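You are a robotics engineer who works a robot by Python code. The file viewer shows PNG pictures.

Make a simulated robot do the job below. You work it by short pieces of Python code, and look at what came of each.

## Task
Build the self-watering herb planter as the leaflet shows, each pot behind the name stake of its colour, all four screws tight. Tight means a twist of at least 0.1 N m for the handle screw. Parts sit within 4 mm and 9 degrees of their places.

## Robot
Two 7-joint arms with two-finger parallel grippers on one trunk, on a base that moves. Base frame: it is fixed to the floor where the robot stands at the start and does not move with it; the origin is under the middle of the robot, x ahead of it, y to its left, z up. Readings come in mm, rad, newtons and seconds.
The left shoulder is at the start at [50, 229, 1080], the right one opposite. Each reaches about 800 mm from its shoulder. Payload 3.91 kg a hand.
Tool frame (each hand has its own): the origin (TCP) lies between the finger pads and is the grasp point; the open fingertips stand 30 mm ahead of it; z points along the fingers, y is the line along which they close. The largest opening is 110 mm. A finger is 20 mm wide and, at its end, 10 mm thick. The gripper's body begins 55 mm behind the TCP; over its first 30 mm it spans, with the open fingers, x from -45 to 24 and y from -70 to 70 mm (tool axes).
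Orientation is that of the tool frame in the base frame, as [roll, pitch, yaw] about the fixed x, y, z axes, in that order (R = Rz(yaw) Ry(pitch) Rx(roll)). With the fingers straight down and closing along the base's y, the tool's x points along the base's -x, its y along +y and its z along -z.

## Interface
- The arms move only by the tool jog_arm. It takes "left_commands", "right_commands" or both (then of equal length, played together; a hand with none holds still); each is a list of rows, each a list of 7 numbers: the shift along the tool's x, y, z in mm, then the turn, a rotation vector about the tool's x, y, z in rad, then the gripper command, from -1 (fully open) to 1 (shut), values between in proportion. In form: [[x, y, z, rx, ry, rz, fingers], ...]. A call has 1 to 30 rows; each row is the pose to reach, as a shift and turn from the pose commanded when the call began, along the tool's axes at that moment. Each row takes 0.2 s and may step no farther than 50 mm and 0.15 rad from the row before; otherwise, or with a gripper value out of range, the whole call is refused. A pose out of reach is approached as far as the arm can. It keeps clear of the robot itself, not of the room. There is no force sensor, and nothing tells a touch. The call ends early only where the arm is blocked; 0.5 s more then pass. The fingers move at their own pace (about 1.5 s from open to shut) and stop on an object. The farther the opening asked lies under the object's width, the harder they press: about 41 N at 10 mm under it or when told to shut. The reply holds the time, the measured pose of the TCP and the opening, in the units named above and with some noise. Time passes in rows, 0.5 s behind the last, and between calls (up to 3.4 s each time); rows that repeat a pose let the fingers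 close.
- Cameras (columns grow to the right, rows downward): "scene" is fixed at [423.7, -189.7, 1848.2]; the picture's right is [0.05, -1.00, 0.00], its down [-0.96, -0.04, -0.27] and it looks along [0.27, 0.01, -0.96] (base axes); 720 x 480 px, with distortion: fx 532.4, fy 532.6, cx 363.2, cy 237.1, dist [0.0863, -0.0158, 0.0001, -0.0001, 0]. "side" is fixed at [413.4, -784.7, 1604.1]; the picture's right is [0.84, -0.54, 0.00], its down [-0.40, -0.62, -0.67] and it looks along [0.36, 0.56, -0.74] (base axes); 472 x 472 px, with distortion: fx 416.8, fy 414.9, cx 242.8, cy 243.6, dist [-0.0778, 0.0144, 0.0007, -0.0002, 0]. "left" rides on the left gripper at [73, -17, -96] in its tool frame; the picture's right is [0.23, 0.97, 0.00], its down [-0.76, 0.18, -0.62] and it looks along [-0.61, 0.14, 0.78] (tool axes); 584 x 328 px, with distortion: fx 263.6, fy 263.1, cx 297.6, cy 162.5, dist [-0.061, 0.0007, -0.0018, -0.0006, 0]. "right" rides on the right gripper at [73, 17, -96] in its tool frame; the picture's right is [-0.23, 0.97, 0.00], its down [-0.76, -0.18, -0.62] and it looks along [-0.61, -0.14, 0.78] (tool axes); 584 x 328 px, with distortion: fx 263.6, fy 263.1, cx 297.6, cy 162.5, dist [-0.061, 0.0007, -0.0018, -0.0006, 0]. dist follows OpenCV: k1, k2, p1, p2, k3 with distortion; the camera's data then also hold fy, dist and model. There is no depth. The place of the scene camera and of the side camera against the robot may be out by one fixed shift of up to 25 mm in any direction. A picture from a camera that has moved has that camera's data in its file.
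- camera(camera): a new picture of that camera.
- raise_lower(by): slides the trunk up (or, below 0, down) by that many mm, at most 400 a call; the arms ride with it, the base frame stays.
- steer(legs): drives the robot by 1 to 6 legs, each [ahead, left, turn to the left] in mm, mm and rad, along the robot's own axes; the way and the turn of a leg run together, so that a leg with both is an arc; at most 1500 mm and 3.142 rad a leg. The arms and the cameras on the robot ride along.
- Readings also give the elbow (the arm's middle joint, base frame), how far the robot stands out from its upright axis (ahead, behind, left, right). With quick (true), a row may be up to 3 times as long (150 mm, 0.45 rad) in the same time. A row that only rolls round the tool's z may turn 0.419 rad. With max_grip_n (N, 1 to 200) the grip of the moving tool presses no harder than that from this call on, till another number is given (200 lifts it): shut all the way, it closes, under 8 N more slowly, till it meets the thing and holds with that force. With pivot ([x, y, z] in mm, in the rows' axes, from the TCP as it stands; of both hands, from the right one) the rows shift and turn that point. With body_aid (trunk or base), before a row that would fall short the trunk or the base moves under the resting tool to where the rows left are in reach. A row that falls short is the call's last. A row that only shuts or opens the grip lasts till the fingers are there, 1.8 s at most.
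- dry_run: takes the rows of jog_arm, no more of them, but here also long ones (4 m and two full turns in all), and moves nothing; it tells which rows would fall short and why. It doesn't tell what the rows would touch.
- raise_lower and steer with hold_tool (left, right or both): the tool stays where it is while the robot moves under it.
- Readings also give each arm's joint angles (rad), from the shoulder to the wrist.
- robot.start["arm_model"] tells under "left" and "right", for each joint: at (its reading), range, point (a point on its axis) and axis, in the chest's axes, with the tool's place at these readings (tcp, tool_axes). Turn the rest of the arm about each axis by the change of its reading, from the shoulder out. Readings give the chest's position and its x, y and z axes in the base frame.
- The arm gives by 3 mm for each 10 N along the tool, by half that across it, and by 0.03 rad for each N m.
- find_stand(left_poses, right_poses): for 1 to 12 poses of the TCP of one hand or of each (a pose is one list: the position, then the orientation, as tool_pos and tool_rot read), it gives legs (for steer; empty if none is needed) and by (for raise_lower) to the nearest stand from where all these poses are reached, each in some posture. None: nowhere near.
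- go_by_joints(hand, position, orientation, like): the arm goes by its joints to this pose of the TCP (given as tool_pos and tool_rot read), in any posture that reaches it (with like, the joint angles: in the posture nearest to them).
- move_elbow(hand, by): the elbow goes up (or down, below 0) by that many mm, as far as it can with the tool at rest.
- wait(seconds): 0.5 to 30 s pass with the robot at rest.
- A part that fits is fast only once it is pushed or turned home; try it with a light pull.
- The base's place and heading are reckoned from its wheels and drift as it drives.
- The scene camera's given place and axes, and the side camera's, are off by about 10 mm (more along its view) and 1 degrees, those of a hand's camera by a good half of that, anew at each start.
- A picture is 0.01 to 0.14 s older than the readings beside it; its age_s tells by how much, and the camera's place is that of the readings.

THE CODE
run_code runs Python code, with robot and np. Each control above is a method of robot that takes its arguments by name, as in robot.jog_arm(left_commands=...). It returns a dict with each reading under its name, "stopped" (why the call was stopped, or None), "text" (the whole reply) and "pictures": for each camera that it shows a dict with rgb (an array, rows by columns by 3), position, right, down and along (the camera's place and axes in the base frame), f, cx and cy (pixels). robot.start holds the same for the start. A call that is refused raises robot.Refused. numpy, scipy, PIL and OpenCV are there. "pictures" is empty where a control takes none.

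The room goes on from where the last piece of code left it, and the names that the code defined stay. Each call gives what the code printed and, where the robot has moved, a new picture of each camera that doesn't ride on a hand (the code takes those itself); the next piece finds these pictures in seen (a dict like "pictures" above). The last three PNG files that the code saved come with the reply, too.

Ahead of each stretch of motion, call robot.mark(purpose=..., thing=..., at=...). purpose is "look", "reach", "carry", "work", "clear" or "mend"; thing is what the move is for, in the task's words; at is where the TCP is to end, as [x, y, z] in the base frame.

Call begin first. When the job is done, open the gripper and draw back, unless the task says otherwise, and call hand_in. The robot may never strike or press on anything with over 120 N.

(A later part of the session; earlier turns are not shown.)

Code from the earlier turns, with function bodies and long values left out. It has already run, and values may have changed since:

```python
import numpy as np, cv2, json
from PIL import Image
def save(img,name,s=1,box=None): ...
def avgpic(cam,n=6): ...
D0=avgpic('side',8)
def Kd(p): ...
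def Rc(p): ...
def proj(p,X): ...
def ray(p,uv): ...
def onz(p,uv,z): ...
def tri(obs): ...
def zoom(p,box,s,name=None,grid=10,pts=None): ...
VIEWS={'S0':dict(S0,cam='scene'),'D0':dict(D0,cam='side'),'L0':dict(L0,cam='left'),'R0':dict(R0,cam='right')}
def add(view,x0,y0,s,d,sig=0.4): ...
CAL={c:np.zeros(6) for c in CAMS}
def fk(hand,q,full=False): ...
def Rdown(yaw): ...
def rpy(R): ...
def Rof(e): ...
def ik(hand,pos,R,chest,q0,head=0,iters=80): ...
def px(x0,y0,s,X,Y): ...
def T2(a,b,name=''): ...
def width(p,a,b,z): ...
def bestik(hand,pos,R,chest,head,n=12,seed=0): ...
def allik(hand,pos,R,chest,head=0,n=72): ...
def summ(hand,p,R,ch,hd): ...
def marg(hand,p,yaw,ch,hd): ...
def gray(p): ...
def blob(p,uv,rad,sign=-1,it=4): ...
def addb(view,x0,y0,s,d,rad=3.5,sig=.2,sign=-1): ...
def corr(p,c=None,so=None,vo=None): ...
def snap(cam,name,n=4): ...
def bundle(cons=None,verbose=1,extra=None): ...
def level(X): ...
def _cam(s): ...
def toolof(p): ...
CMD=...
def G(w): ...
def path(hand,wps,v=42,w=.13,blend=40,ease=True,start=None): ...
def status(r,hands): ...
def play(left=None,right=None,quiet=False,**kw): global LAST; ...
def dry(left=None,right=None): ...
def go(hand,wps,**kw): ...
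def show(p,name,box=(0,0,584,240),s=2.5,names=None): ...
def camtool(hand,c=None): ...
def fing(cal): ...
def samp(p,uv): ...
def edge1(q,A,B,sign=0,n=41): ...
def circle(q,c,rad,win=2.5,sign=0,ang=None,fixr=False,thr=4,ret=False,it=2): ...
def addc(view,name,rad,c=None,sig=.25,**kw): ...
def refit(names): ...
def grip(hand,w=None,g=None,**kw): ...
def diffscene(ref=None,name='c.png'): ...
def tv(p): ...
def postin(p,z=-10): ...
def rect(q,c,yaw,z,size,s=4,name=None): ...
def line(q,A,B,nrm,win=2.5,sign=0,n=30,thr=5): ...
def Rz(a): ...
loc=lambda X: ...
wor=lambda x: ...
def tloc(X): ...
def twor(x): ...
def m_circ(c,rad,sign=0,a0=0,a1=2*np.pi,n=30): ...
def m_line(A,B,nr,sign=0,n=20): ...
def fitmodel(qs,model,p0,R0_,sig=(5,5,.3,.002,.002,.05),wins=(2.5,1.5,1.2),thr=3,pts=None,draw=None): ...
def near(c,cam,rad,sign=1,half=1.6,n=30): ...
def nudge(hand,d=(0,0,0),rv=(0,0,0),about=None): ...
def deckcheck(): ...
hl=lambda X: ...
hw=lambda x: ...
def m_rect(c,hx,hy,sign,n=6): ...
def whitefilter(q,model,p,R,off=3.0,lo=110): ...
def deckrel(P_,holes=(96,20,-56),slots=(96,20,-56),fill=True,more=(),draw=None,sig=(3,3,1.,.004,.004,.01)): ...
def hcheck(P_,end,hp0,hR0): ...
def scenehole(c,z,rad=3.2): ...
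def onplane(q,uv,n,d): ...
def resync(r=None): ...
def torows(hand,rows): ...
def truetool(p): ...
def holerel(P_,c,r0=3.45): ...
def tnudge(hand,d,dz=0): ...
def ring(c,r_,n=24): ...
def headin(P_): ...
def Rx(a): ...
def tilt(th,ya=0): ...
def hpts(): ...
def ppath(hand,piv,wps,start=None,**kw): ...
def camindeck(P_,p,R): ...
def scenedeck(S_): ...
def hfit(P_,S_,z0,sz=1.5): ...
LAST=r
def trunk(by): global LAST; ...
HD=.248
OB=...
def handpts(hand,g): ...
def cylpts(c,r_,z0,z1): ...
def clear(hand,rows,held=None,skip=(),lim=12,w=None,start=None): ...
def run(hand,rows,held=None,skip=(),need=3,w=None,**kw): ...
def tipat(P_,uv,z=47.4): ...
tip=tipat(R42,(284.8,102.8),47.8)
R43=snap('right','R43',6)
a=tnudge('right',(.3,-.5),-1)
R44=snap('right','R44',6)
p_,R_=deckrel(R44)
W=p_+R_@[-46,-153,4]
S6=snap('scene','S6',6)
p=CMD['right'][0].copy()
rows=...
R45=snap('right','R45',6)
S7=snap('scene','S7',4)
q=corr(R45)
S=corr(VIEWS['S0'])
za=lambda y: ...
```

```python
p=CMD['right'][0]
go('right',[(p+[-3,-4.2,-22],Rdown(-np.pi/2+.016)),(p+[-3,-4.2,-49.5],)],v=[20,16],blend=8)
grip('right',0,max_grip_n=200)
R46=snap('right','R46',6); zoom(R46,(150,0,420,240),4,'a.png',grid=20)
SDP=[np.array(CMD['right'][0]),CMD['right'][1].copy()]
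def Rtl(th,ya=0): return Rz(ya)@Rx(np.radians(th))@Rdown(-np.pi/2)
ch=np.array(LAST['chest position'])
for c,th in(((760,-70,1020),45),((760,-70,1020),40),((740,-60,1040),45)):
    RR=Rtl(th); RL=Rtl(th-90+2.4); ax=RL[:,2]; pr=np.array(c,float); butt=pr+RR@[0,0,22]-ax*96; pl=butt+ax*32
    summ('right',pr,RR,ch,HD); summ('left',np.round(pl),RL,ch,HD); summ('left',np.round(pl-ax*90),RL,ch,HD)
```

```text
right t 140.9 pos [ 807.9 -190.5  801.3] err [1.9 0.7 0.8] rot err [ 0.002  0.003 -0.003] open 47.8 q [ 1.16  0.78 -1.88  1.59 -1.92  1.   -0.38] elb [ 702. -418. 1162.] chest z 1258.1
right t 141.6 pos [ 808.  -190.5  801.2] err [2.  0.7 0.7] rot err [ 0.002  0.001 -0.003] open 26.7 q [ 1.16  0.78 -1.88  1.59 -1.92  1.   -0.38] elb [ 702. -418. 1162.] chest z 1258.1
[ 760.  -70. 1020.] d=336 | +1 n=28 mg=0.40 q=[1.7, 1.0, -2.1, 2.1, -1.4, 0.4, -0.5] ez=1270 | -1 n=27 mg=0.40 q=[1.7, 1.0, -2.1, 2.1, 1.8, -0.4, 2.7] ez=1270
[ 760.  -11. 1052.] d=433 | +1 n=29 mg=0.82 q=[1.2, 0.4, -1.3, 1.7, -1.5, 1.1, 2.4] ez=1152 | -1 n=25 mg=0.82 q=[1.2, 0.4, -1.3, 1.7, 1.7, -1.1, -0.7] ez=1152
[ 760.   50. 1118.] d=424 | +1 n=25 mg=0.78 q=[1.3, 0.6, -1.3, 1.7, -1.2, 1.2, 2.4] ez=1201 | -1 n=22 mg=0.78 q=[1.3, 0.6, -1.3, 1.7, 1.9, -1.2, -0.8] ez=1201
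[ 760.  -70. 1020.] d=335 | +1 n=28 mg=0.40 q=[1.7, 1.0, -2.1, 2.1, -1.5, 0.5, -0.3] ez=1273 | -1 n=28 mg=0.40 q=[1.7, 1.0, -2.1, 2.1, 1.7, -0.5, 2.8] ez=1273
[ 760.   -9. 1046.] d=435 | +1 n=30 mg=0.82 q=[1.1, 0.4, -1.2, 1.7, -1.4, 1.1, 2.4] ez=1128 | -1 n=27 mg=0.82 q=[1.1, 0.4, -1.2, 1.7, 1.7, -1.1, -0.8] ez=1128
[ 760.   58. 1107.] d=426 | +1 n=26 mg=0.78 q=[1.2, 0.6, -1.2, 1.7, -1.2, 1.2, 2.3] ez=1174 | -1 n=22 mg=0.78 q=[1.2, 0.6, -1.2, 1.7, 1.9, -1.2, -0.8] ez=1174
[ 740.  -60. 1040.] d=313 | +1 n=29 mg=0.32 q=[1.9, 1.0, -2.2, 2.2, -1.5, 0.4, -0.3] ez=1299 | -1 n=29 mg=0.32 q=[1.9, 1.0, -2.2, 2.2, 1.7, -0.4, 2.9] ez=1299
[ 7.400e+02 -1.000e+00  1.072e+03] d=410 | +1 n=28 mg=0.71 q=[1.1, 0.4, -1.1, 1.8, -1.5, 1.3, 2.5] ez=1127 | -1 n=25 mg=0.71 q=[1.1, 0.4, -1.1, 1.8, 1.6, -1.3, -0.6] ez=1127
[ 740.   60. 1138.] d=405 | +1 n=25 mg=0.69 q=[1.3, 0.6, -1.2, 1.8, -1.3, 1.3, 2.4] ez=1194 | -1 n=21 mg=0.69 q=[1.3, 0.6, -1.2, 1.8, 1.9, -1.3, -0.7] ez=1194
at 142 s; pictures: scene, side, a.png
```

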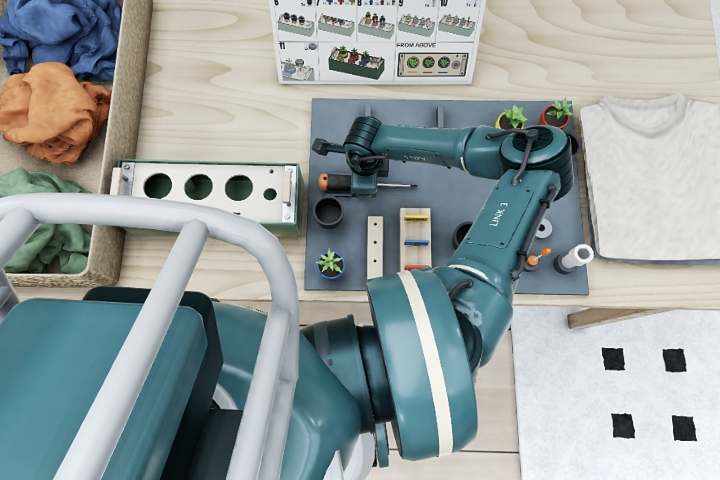

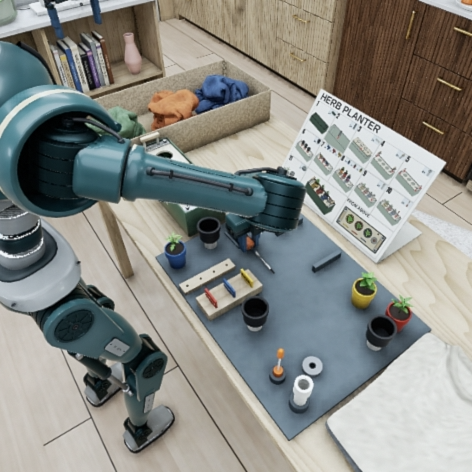

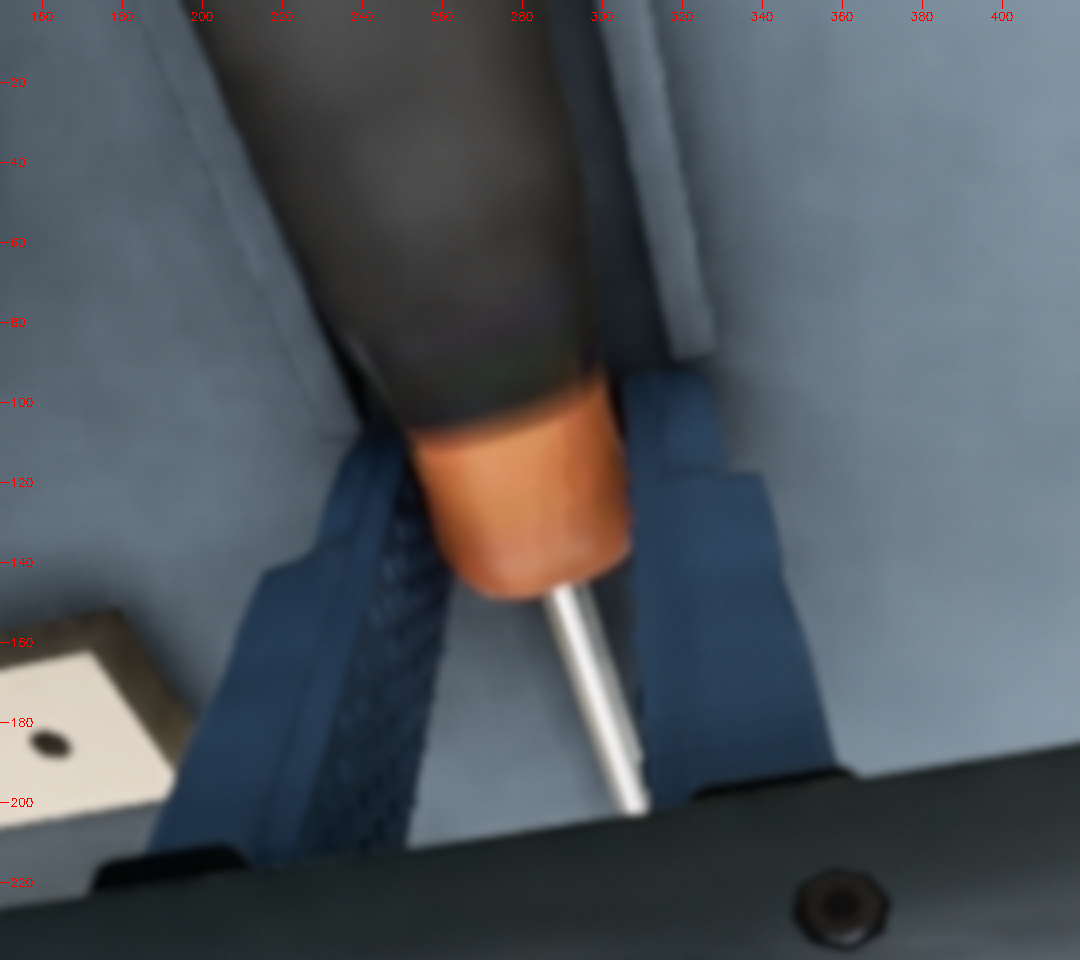

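```python
sd0=np.array([0,0,22.7]); sdd=np.array([-np.cos(.042),0,np.sin(.042)])
def sdpts(o,d):
    u=np.cross(d,[0,1,0]); u/=np.linalg.norm(u); v=np.cross(d,u); P_=[]
    for s_,r_ in((0,2),(30,3),(60,3),(100,3),(103,14),(130,15),(160,18),(195,18),(206,8)):
        P_+=[o-d*s_+r_*(np.cos(a)*u+np.sin(a)*v) for a in np.linspace(0,6.28,8,endpoint=False)]
    return np.array(P_)
SDR=sdpts(sd0+sdd*111,sdd)
p=CMD['right'][0].copy(); pr=np.array([765,-80,1020.]); RR=Rtl(42)
ax=RR@sdd; butt=pr+RR@sd0-ax*95; RL=Rtl(42-90+2.4); print(ax,RL[:,2])
HO=(pr,RR)
rr=path('right',[(p+[0,0,90],),(pr,RR)],v=[22,30],w=.1,blend=30)
ll=path('left',[(butt-ax*120,RL,G(66)),(butt-ax*55,)],v=[38,25],blend=30)
OB.pop('sd'); clear('right',rr,SDR,skip=('table',)); clear('left',ll); print(len(rr),len(ll))
r=dry(left=ll,right=rr); assert 'every row' in r['text']
robot.mark(purpose='carry',thing='screwdriver',at=list(map(float,pr)))
play(left=ll,right=rr)
L3=snap('left','L3',6); R47=snap('right','R47',6); S8=snap('scene','S8',4); D8=snap('side','D8',4)
Tp,TR=toolof(R47); axis=np.array([Tp+TR@(sd0+sdd*s_) for s_ in np.arange(-95,112,10.3)])
zoom(L3,(130,0,450,230),4,'a.png',grid=20,pts=proj(corr(L3),axis)); zoom(R47,(150,0,420,240),3,'b.png',grid=20,pts=proj(corr(R47),axis))
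```

```text
[ 2.21848790e-16 -7.14394244e-01 -6.99743427e-01] [ 0.         -0.71447268 -0.69966334]
  clearance right {} rows 13
  clearance left {} rows 13
13 13
DRY every row is in reach
left t 144.7 pos [ 763.8   42.1 1108.2] err [-1.2 -0.2  0.1] rot err [ 0.006  0.004 -0.001] open 66.3 q [ 1.47  0.6  -1.49  1.71  2.07 -1.03 -0.87] elb [ 554.  391. 1234.] chest z 1260.0
right t 144.7 pos [ 765.3  -80.2 1021.8] err [ 0.3 -0.2  1.8] rot err [-0.001  0.     0.003] open 26.7 q [ 1.28  1.07 -1.57  2.09 -1.54  0.73 -0.42] elb [ 667. -487. 1214.] chest z 1260.0
at 145 s; pictures: scene, side, a.png, b.png
```

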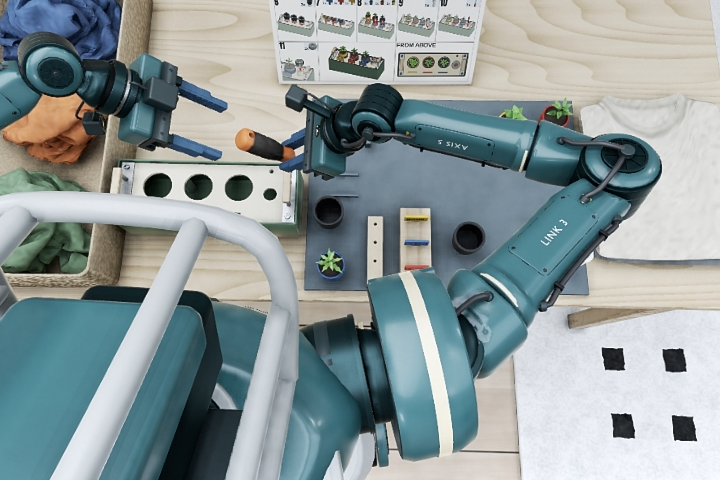

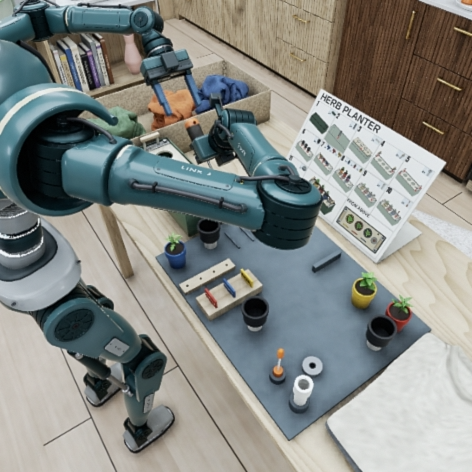

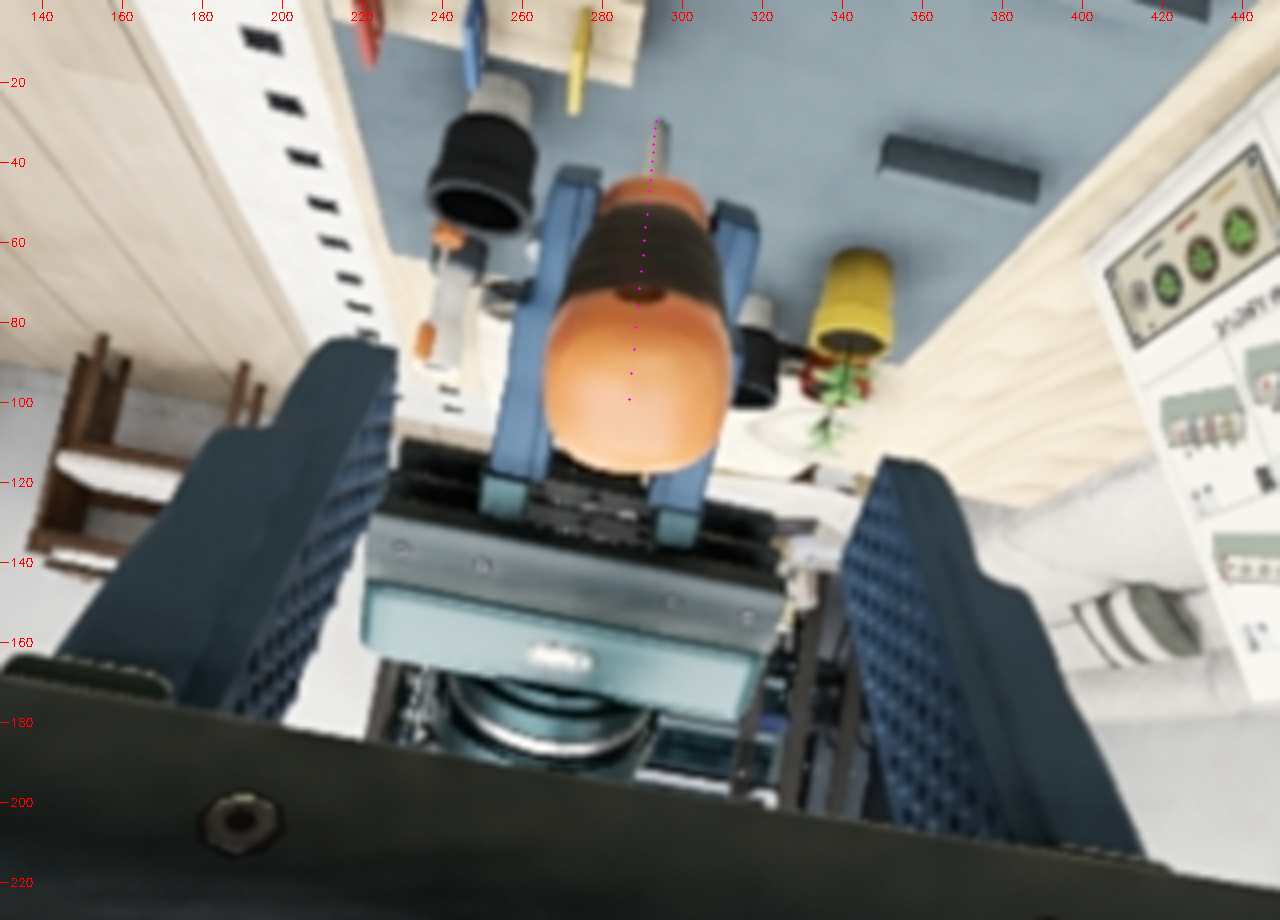

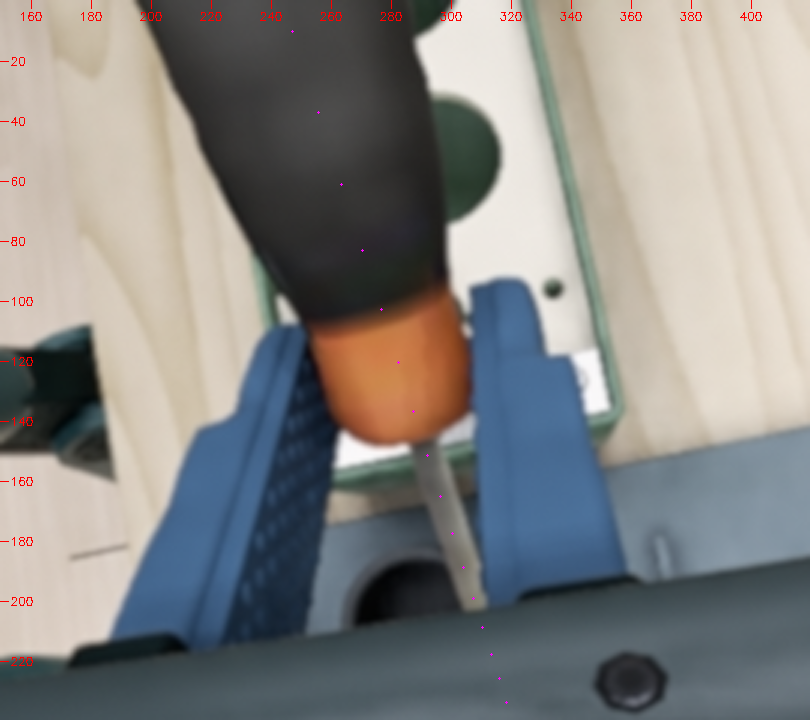

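```python
print(OB)
p=snap('left','ho2'); Image.fromarray(cv2.resize(p['rgb'],None,fx=2,fy=2,interpolation=cv2.INTER_CUBIC)).save('a.png')
s=robot.camera(camera='side')['pictures']['side']; Image.fromarray(cv2.resize(s['rgb'],None,fx=2,fy=2,interpolation=cv2.INTER_CUBIC)).save('b.png')
s=robot.camera(camera='scene')['pictures']['scene']; Image.fromarray(cv2.resize(s['rgb'],None,fx=2,fy=2,interpolation=cv2.INTER_CUBIC)).save('c.png')
```

```text
{'tank': ('b', array([751.23760437, 102.80285034,   0.        ]), np.float64(0.028622058811194798), (62, 171), 854), 'barL': ('b', array([746.85902727, 255.74018411,   0.        ]), np.float64(0.028622058811194798), (30.5, 7.5), 890), 'barR': ('b', array([755.61618147, -50.13448344,   0.        ]), np.float64(0.028622058811194798), (30.5, 7.5), 890), 'basket': ('b', array([845.87366997, 291.58848297,   0.        ]), np.float64(0.028622058811194798), (300, 5), 880), 'clothes': ('b', array([839.74938565, 505.50083217,   0.        ]), np.float64(0.028622058811194798), (300, 190), 940), 'table': ('b', [900, -200, 0], np.float64(0.028622058811194798), (335, 800), 765), 'cup1': ('c', [729, -125], 30, 839), 'cup2': ('c', [690, -394], 30, 839), 'cup3': ('c', [878, -580], 30, 839), 'potB': ('c', [627, -135], 30, 865), 'potY': ('c', [937, -481], 32, 865), 'potR': ('c', [954, -570], 32, 865), 'fill': ('c', [660, -596], 18, 864), 'float': ('c', [660, -526], 8, 883), 'cap': ('c', [730, -551], 20, 781), 'sblock': ('b', [667, -221, 0], np.float64(0.028622058811194798), (73, 16), 779), 'kblock': ('b', [683, -299, 0], np.float64(0.028622058811194798), (76, 31), 790), 'stY': ('b', [734, -298, 0], np.float64(0.028622058811194798), (3, 24), 816), 'stB': ('b', [677, -300, 0], np.float64(0.028622058811194798), (3, 24), 816), 'stR': ('b', [620, -301, 0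], np.float64(0.028622058811194798), (3, 24), 816), 'leaflet': ('b', [1150, -200, 0], 0.045, (105, 215), 1050), 'rail1': ('b', [947, -195, 0], np.float64(0.028622058811194798), (46, 8), 789), 'rail2': ('b', [951, -346, 0], np.float64(0.028622058811194798), (46, 8), 789)}
at 145 s; pictures: a.png, b.png, c.png
```

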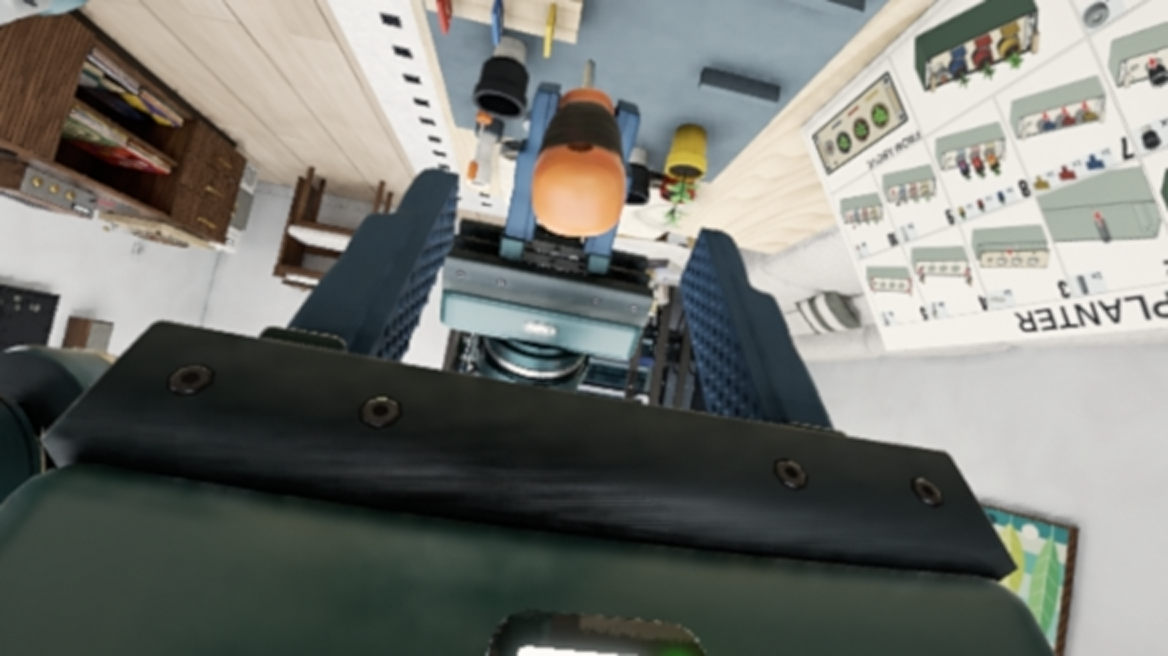

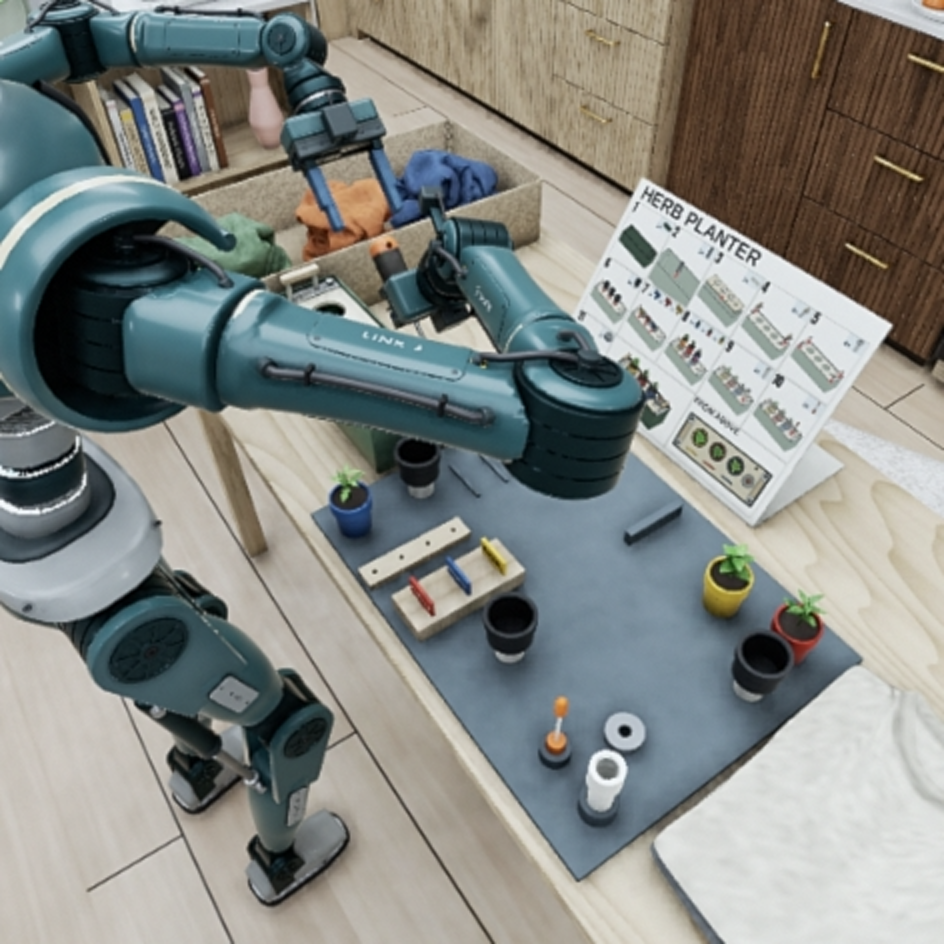

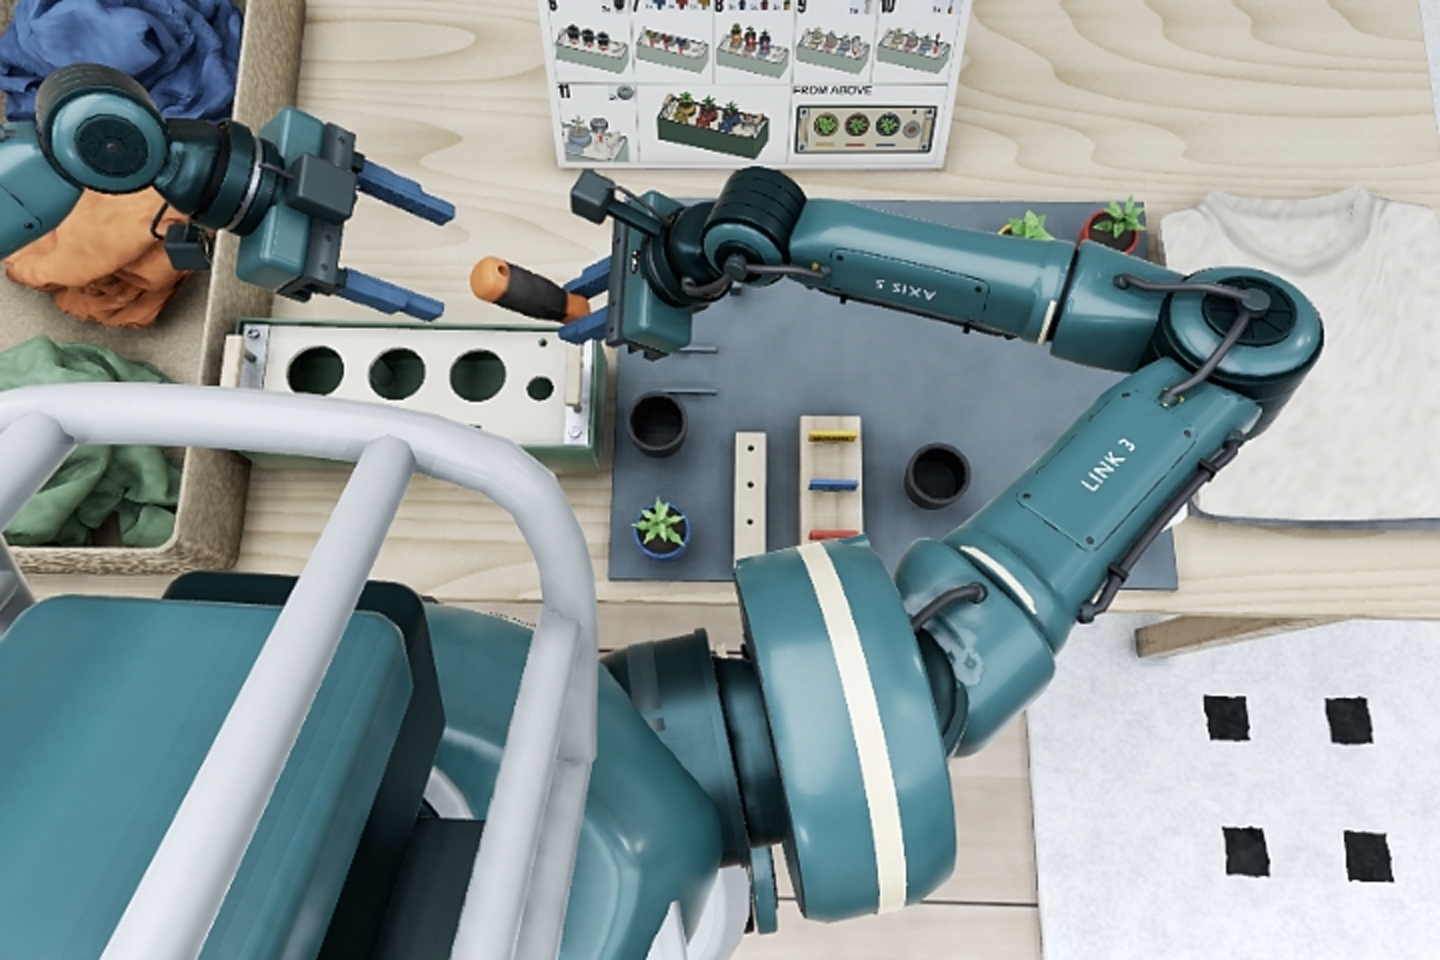

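```python
tgt=butt+ax*32+[1.2,0,0]
robot.mark(purpose='reach',thing='screwdriver',at=list(map(float,tgt)))
go('left',[(tgt,RL,G(56))],v=25)
p=snap('left','ho3'); Image.fromarray(cv2.resize(p['rgb'],None,fx=2,fy=2,interpolation=cv2.INTER_CUBIC)).save('a.png')
p=snap('right','ho3r'); Image.fromarray(cv2.resize(p['rgb'],None,fx=2,fy=2,interpolation=cv2.INTER_CUBIC)).save('b.png')
```

```text
left t 146.0 pos [ 766.9  -19.5 1046.6] err [ 0.7  0.3 -0.6] rot err [-0.003  0.005 -0.003] open 56.4 q [ 1.36  0.44 -1.56  1.65  1.93 -0.89 -0.82] elb [ 582.  353. 1200.] chest z 1260.1
at 146 s; pictures: scene, side, a.png, b.png
```

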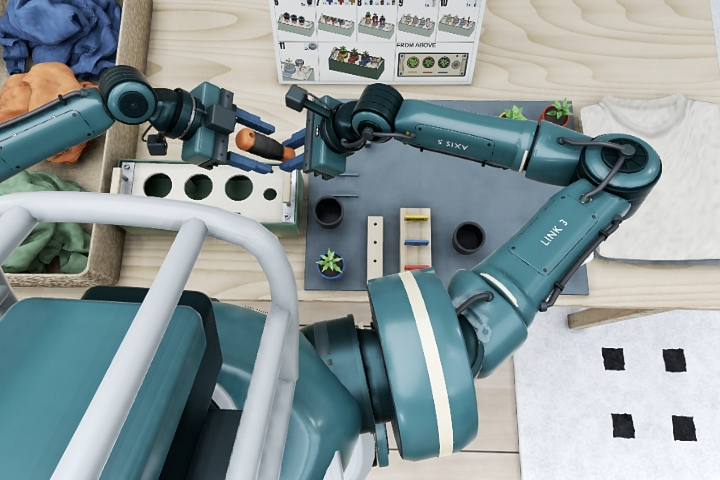

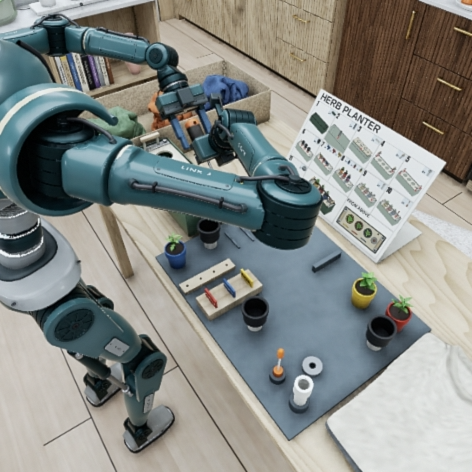

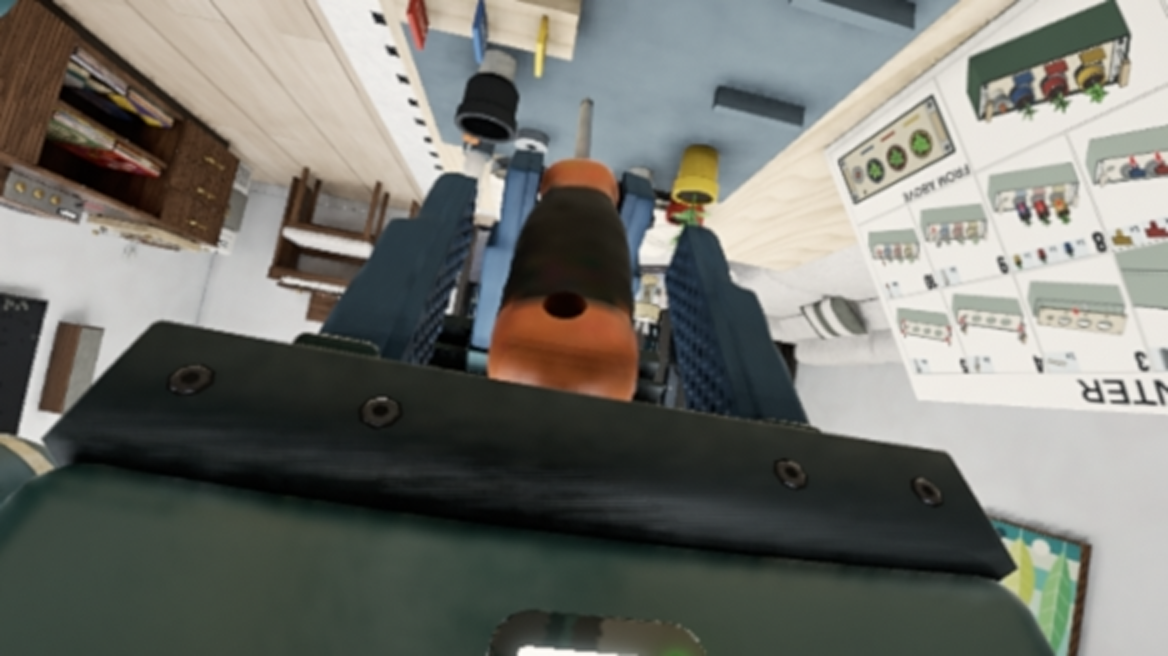

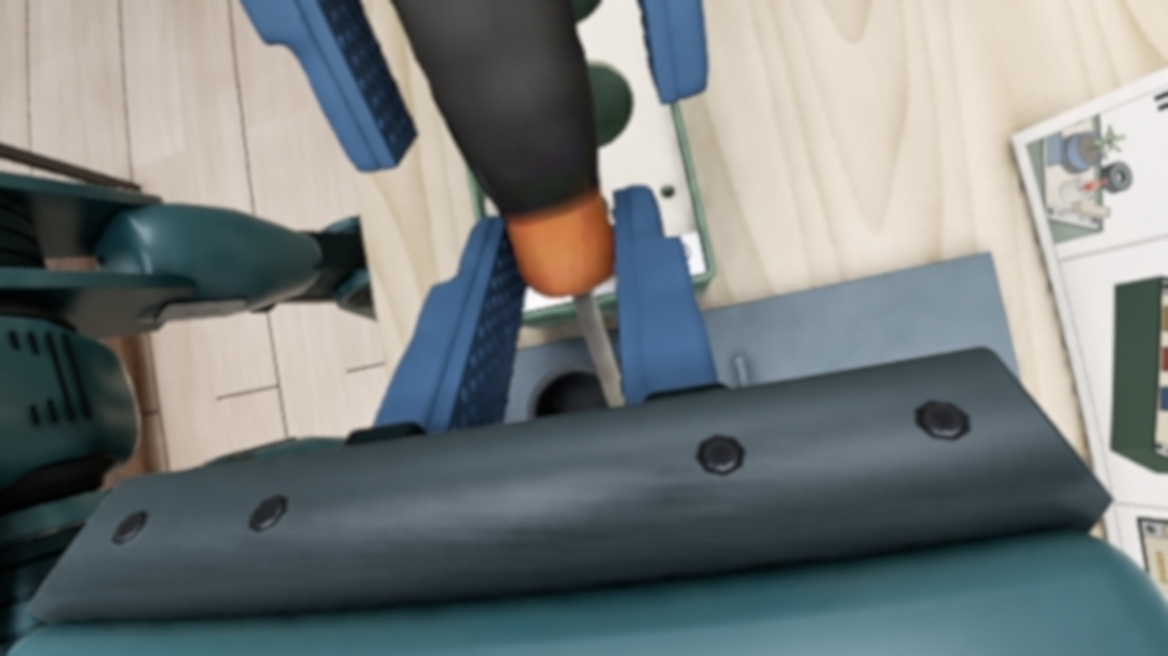

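```python
q=tv(VIEWS['ho3'])
pts=proj(q,[(0,0,z) for z in(-32,-20,0,30,60,75,100,130,160,174)])
print(pts)
rg=np.vstack([ring((0,0,z),r_,24) for z,r_ in((-14,17.5),(70,13.5))])
zoom(q,(220,30,350,210),6,'a.png',pts=np.vstack([pts,proj(q,rg)]))
# right camera: left fingertips and the predicted places
qr=corr(VIEWS['ho3r']); pl,Rl=toolof(corr(VIEWS['ho3'])) 
pl=np.array(LAST['left_tool_pos']); Rl=Rof(LAST['left_tool_rot'])
qr0=dict(VIEWS['ho3r']); qr0.pop('stand'); qr0=corr(qr0)
F=np.array([(x,sg*(28.2+y),30) for x in(-10,10) for y in(0,10) for sg in(1,-1)])
A=np.array([(0,0,z) for z in(20,40,60,75,100,120)])
zoom(qr0,(110,0,380,210),4,'b.png',pts=proj(qr0,np.vstack([F,A])@Rl.T+pl))
```

```text
[[281.84816561 194.93525921]
 [283.29736821 174.10868791]
 [285.24571057 146.2880251 ]
 [287.41159217 115.59657199]
 [288.98900084  93.39837212]
 [289.62611096  84.46948296]
 [290.52328601  71.93205193]
 [291.39357896  59.81100043]
 [292.09865289  50.02073591]
 [292.3837269   46.06996901]]
at 146 s; pictures: a.png, b.png
```

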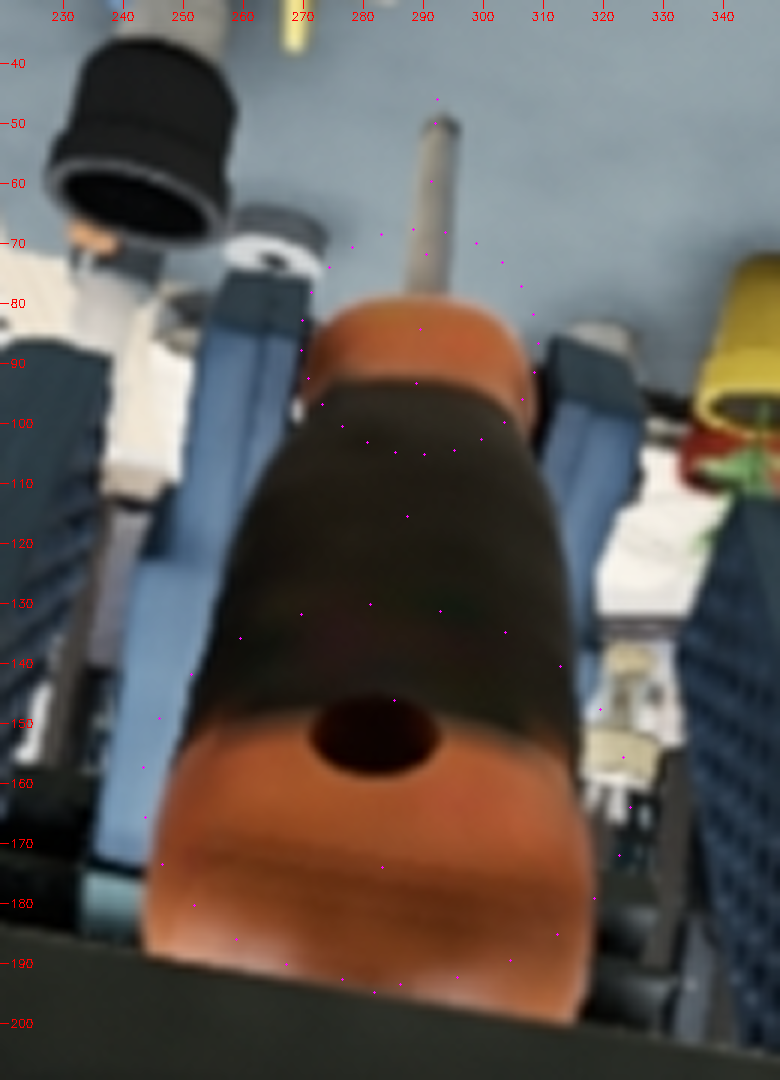

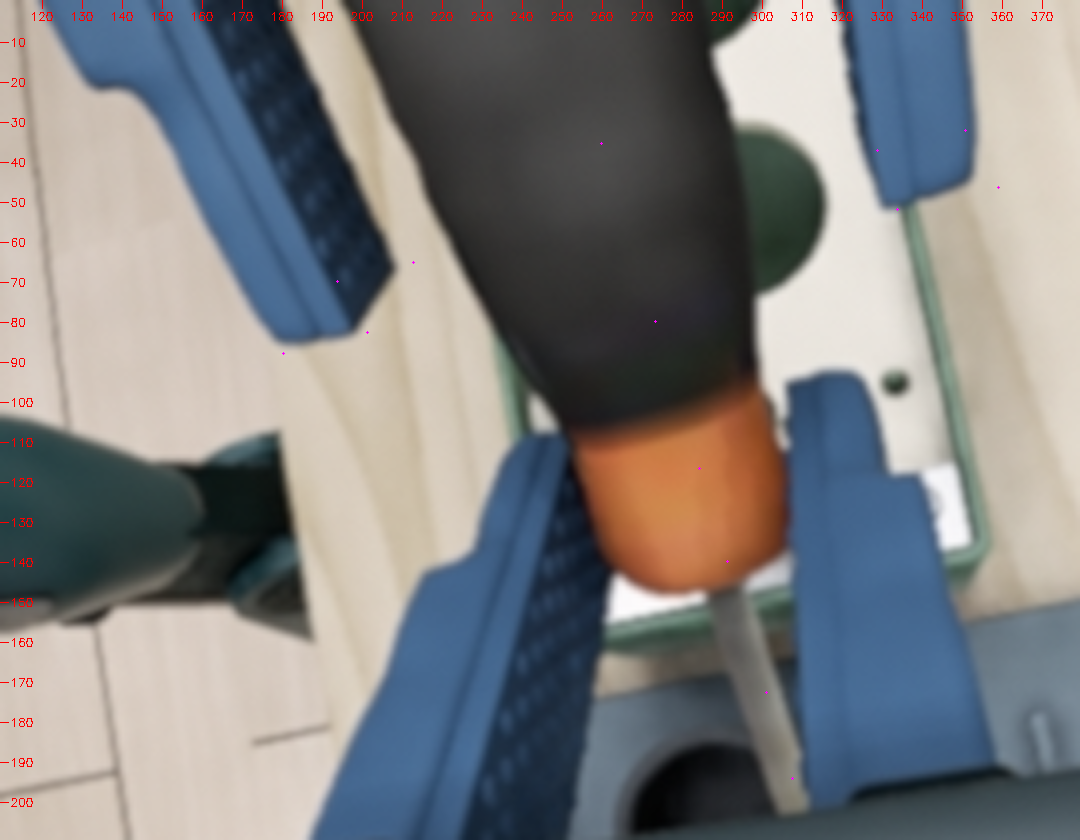

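```python
ql0=dict(VIEWS['ho3']); ql0.pop('stand'); ql0=corr(ql0)
pr_=np.array(LAST['right_tool_pos']); Rr_=Rof(LAST['right_tool_rot'])
F=np.array([(x,sg*(13.35+y),30) for x in(-10,10) for y in(0,10) for sg in(1,-1)])
Fl=np.array([(x,sg*(28.2+y),30) for x in(-10,10) for y in(0,10) for sg in(1,-1)])
print(np.round((F@Rr_.T+pr_-pl)@Rl,1))
print('axis in left', np.round(((sd0+np.outer([-95,0,111],sdd))@Rr_.T+pr_-pl)@Rl,1))
zoom(ql0,(200,35,380,135),6,'a.png',pts=np.vstack([proj(ql0,F@Rr_.T+pr_),proj(ql0,Fl@Rl.T+pl)]))
print([k for k in VIEWS][-20:])
print(CAL)
```

```text
[[  5.   12.6  72.5]
 [  5.  -14.1  72.7]
 [  5.1  22.6  72.4]
 [  5.  -24.1  72.8]
 [  5.9  12.4  52.5]
 [  5.8 -14.3  52.7]
 [  5.9  22.4  52.4]
 [  5.8 -24.3  52.8]]
axis in left [[ -2.   -1.6 -32.7]
 [ -1.9  -0.9  62.3]
 [ -1.7   0.  173.3]]
['R36', 'R37', 'R38', 'R39', 'R40', 'R41', 'R42', 'R43', 'R44', 'S6', 'R45', 'S7', 'R46', 'L3', 'R47', 'S8', 'D8', 'ho2', 'ho3', 'ho3r']
{'scene': array([-1.93533350e-02,  9.49363201e-03,  1.70696406e-03,  8.24196085e+00,
        8.16153758e+00,  3.22878606e+01]), 'side': array([-3.92605420e-03, -2.36580306e-03,  6.93468406e-03, -2.09019367e+00,
        1.63526215e+01, -6.93701726e+00]), 'left': array([-1.98949516e-03, -1.10275095e-03, -4.73434845e-03,  5.91892030e+00,
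        6.16338990e+00, -2.92044226e+00]), 'right': array([-6.70309429e-03, -2.91692041e-03, -1.42016028e-03,  7.72130847e+00,
        3.21949893e+00,  5.39921649e+00])}
at 146 s; pictures: a.png
```

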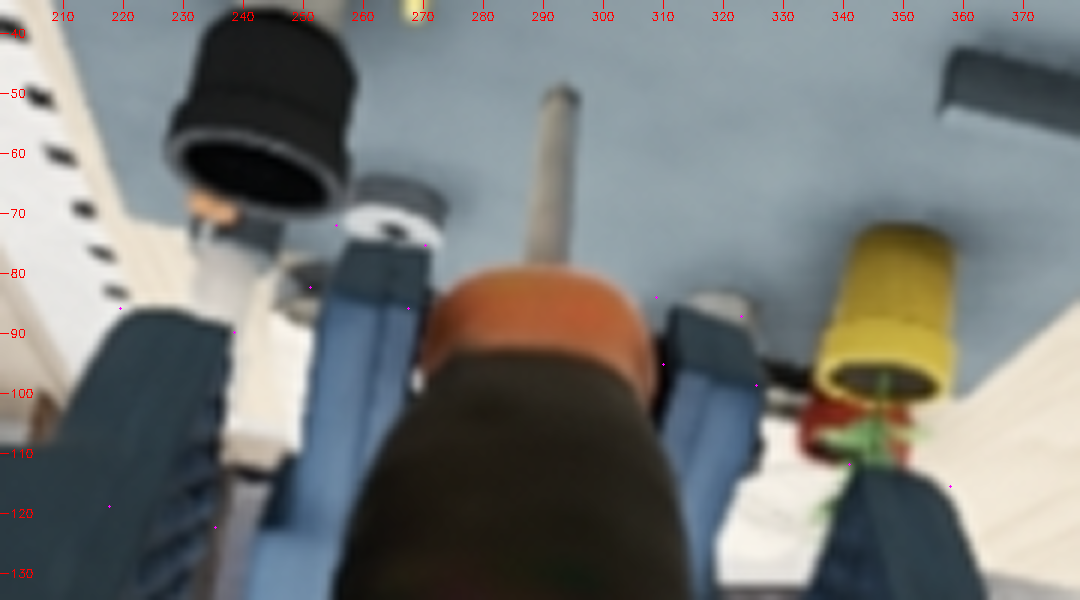

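```python
qr=tv(VIEWS['ho3r'])
print('boundary',onz(qr,[(276,105)],10.),'front',onz(qr,[(287,148)],14.))
# silhouettes: subpixel points picked along normals
def sil(q,a,b,n,r=4):
    out=[]
    img=q['fl'] if 'fl' in q else q['rgb'].astype(float)
    return img.shape
print(sil(qr,0,0,0))
zoom(qr,(235,80,325,210),8,'a.png')
zoom(q,(262,40,322,110),12,'b.png',grid=5)
```

```text
boundary [[17.11139492  1.89739434 10.        ]] front [[-8.86827919 -0.1370942  14.        ]]
(328, 584, 3)
at 146 s; pictures: a.png, b.png
```

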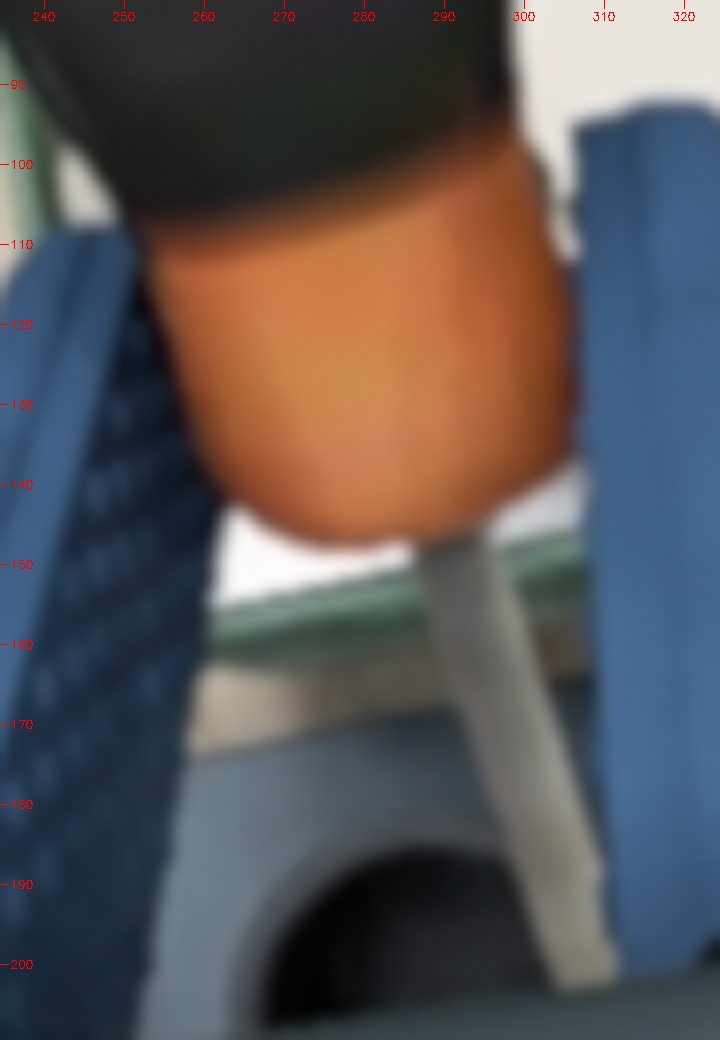

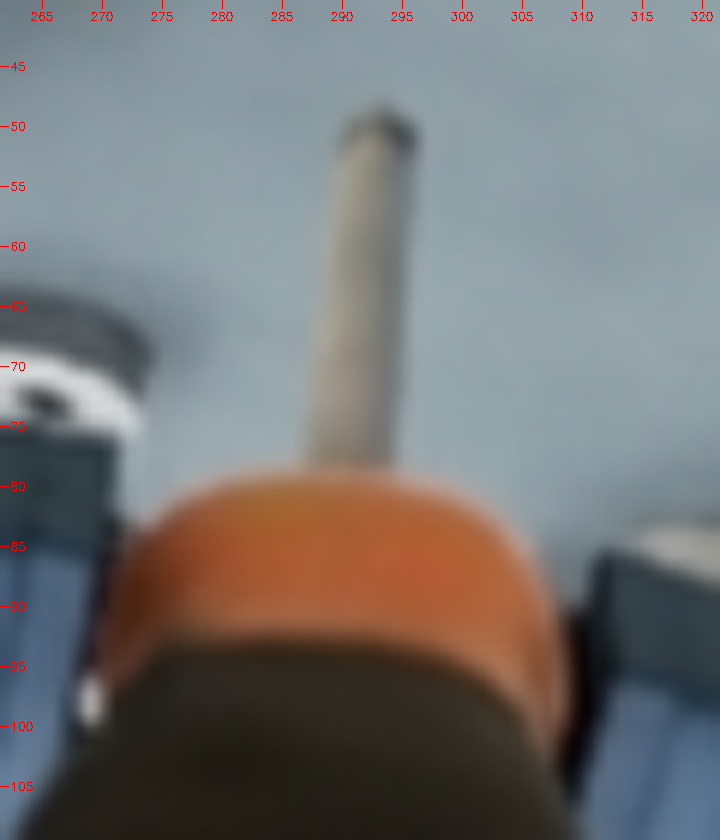

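```python
p_,R_,_=CMD['left']; p2=p_+R_@np.array([-3.5,-0.3,0])
robot.mark(purpose='reach',thing='screwdriver',at=list(map(float,p2)))
play(left=[(p2,R_,G(44))],quiet=True)
grip('left',g=1.0,max_grip_n=200)
HOL=[CMD['left'][0].copy(),CMD['left'][1].copy()]
p=snap('left','ho4'); zoom(p,(220,30,350,210),5,'a.png')
p=snap('right','ho4r'); zoom(p,(110,0,380,210),4,'b.png')
print({k:LAST[k] for k in LAST if 'tool_' in k or 'opening' in k})
```

```text
left t 147.6 pos [ 767.4  -20.4 1047.9] err [ 1.5  1.9 -1.8] rot err [-0.003 -0.001 -0.004] open 33.0 q [ 1.36  0.44 -1.55  1.65  1.93 -0.89 -0.82] elb [ 578.  352. 1199.] chest z 1260.0
{'left_tool_pos': [767.4, -20.4, 1047.9], 'left_tool_rot': [3.14, 0.799, 1.566], 'left_opening': 33.0, 'right_tool_pos': [767.8, -80.8, 1021.2], 'right_tool_rot': [-3.137, -0.731, 1.569], 'right_opening': 26.7}
at 148 s; pictures: scene, side, a.png, b.png
```

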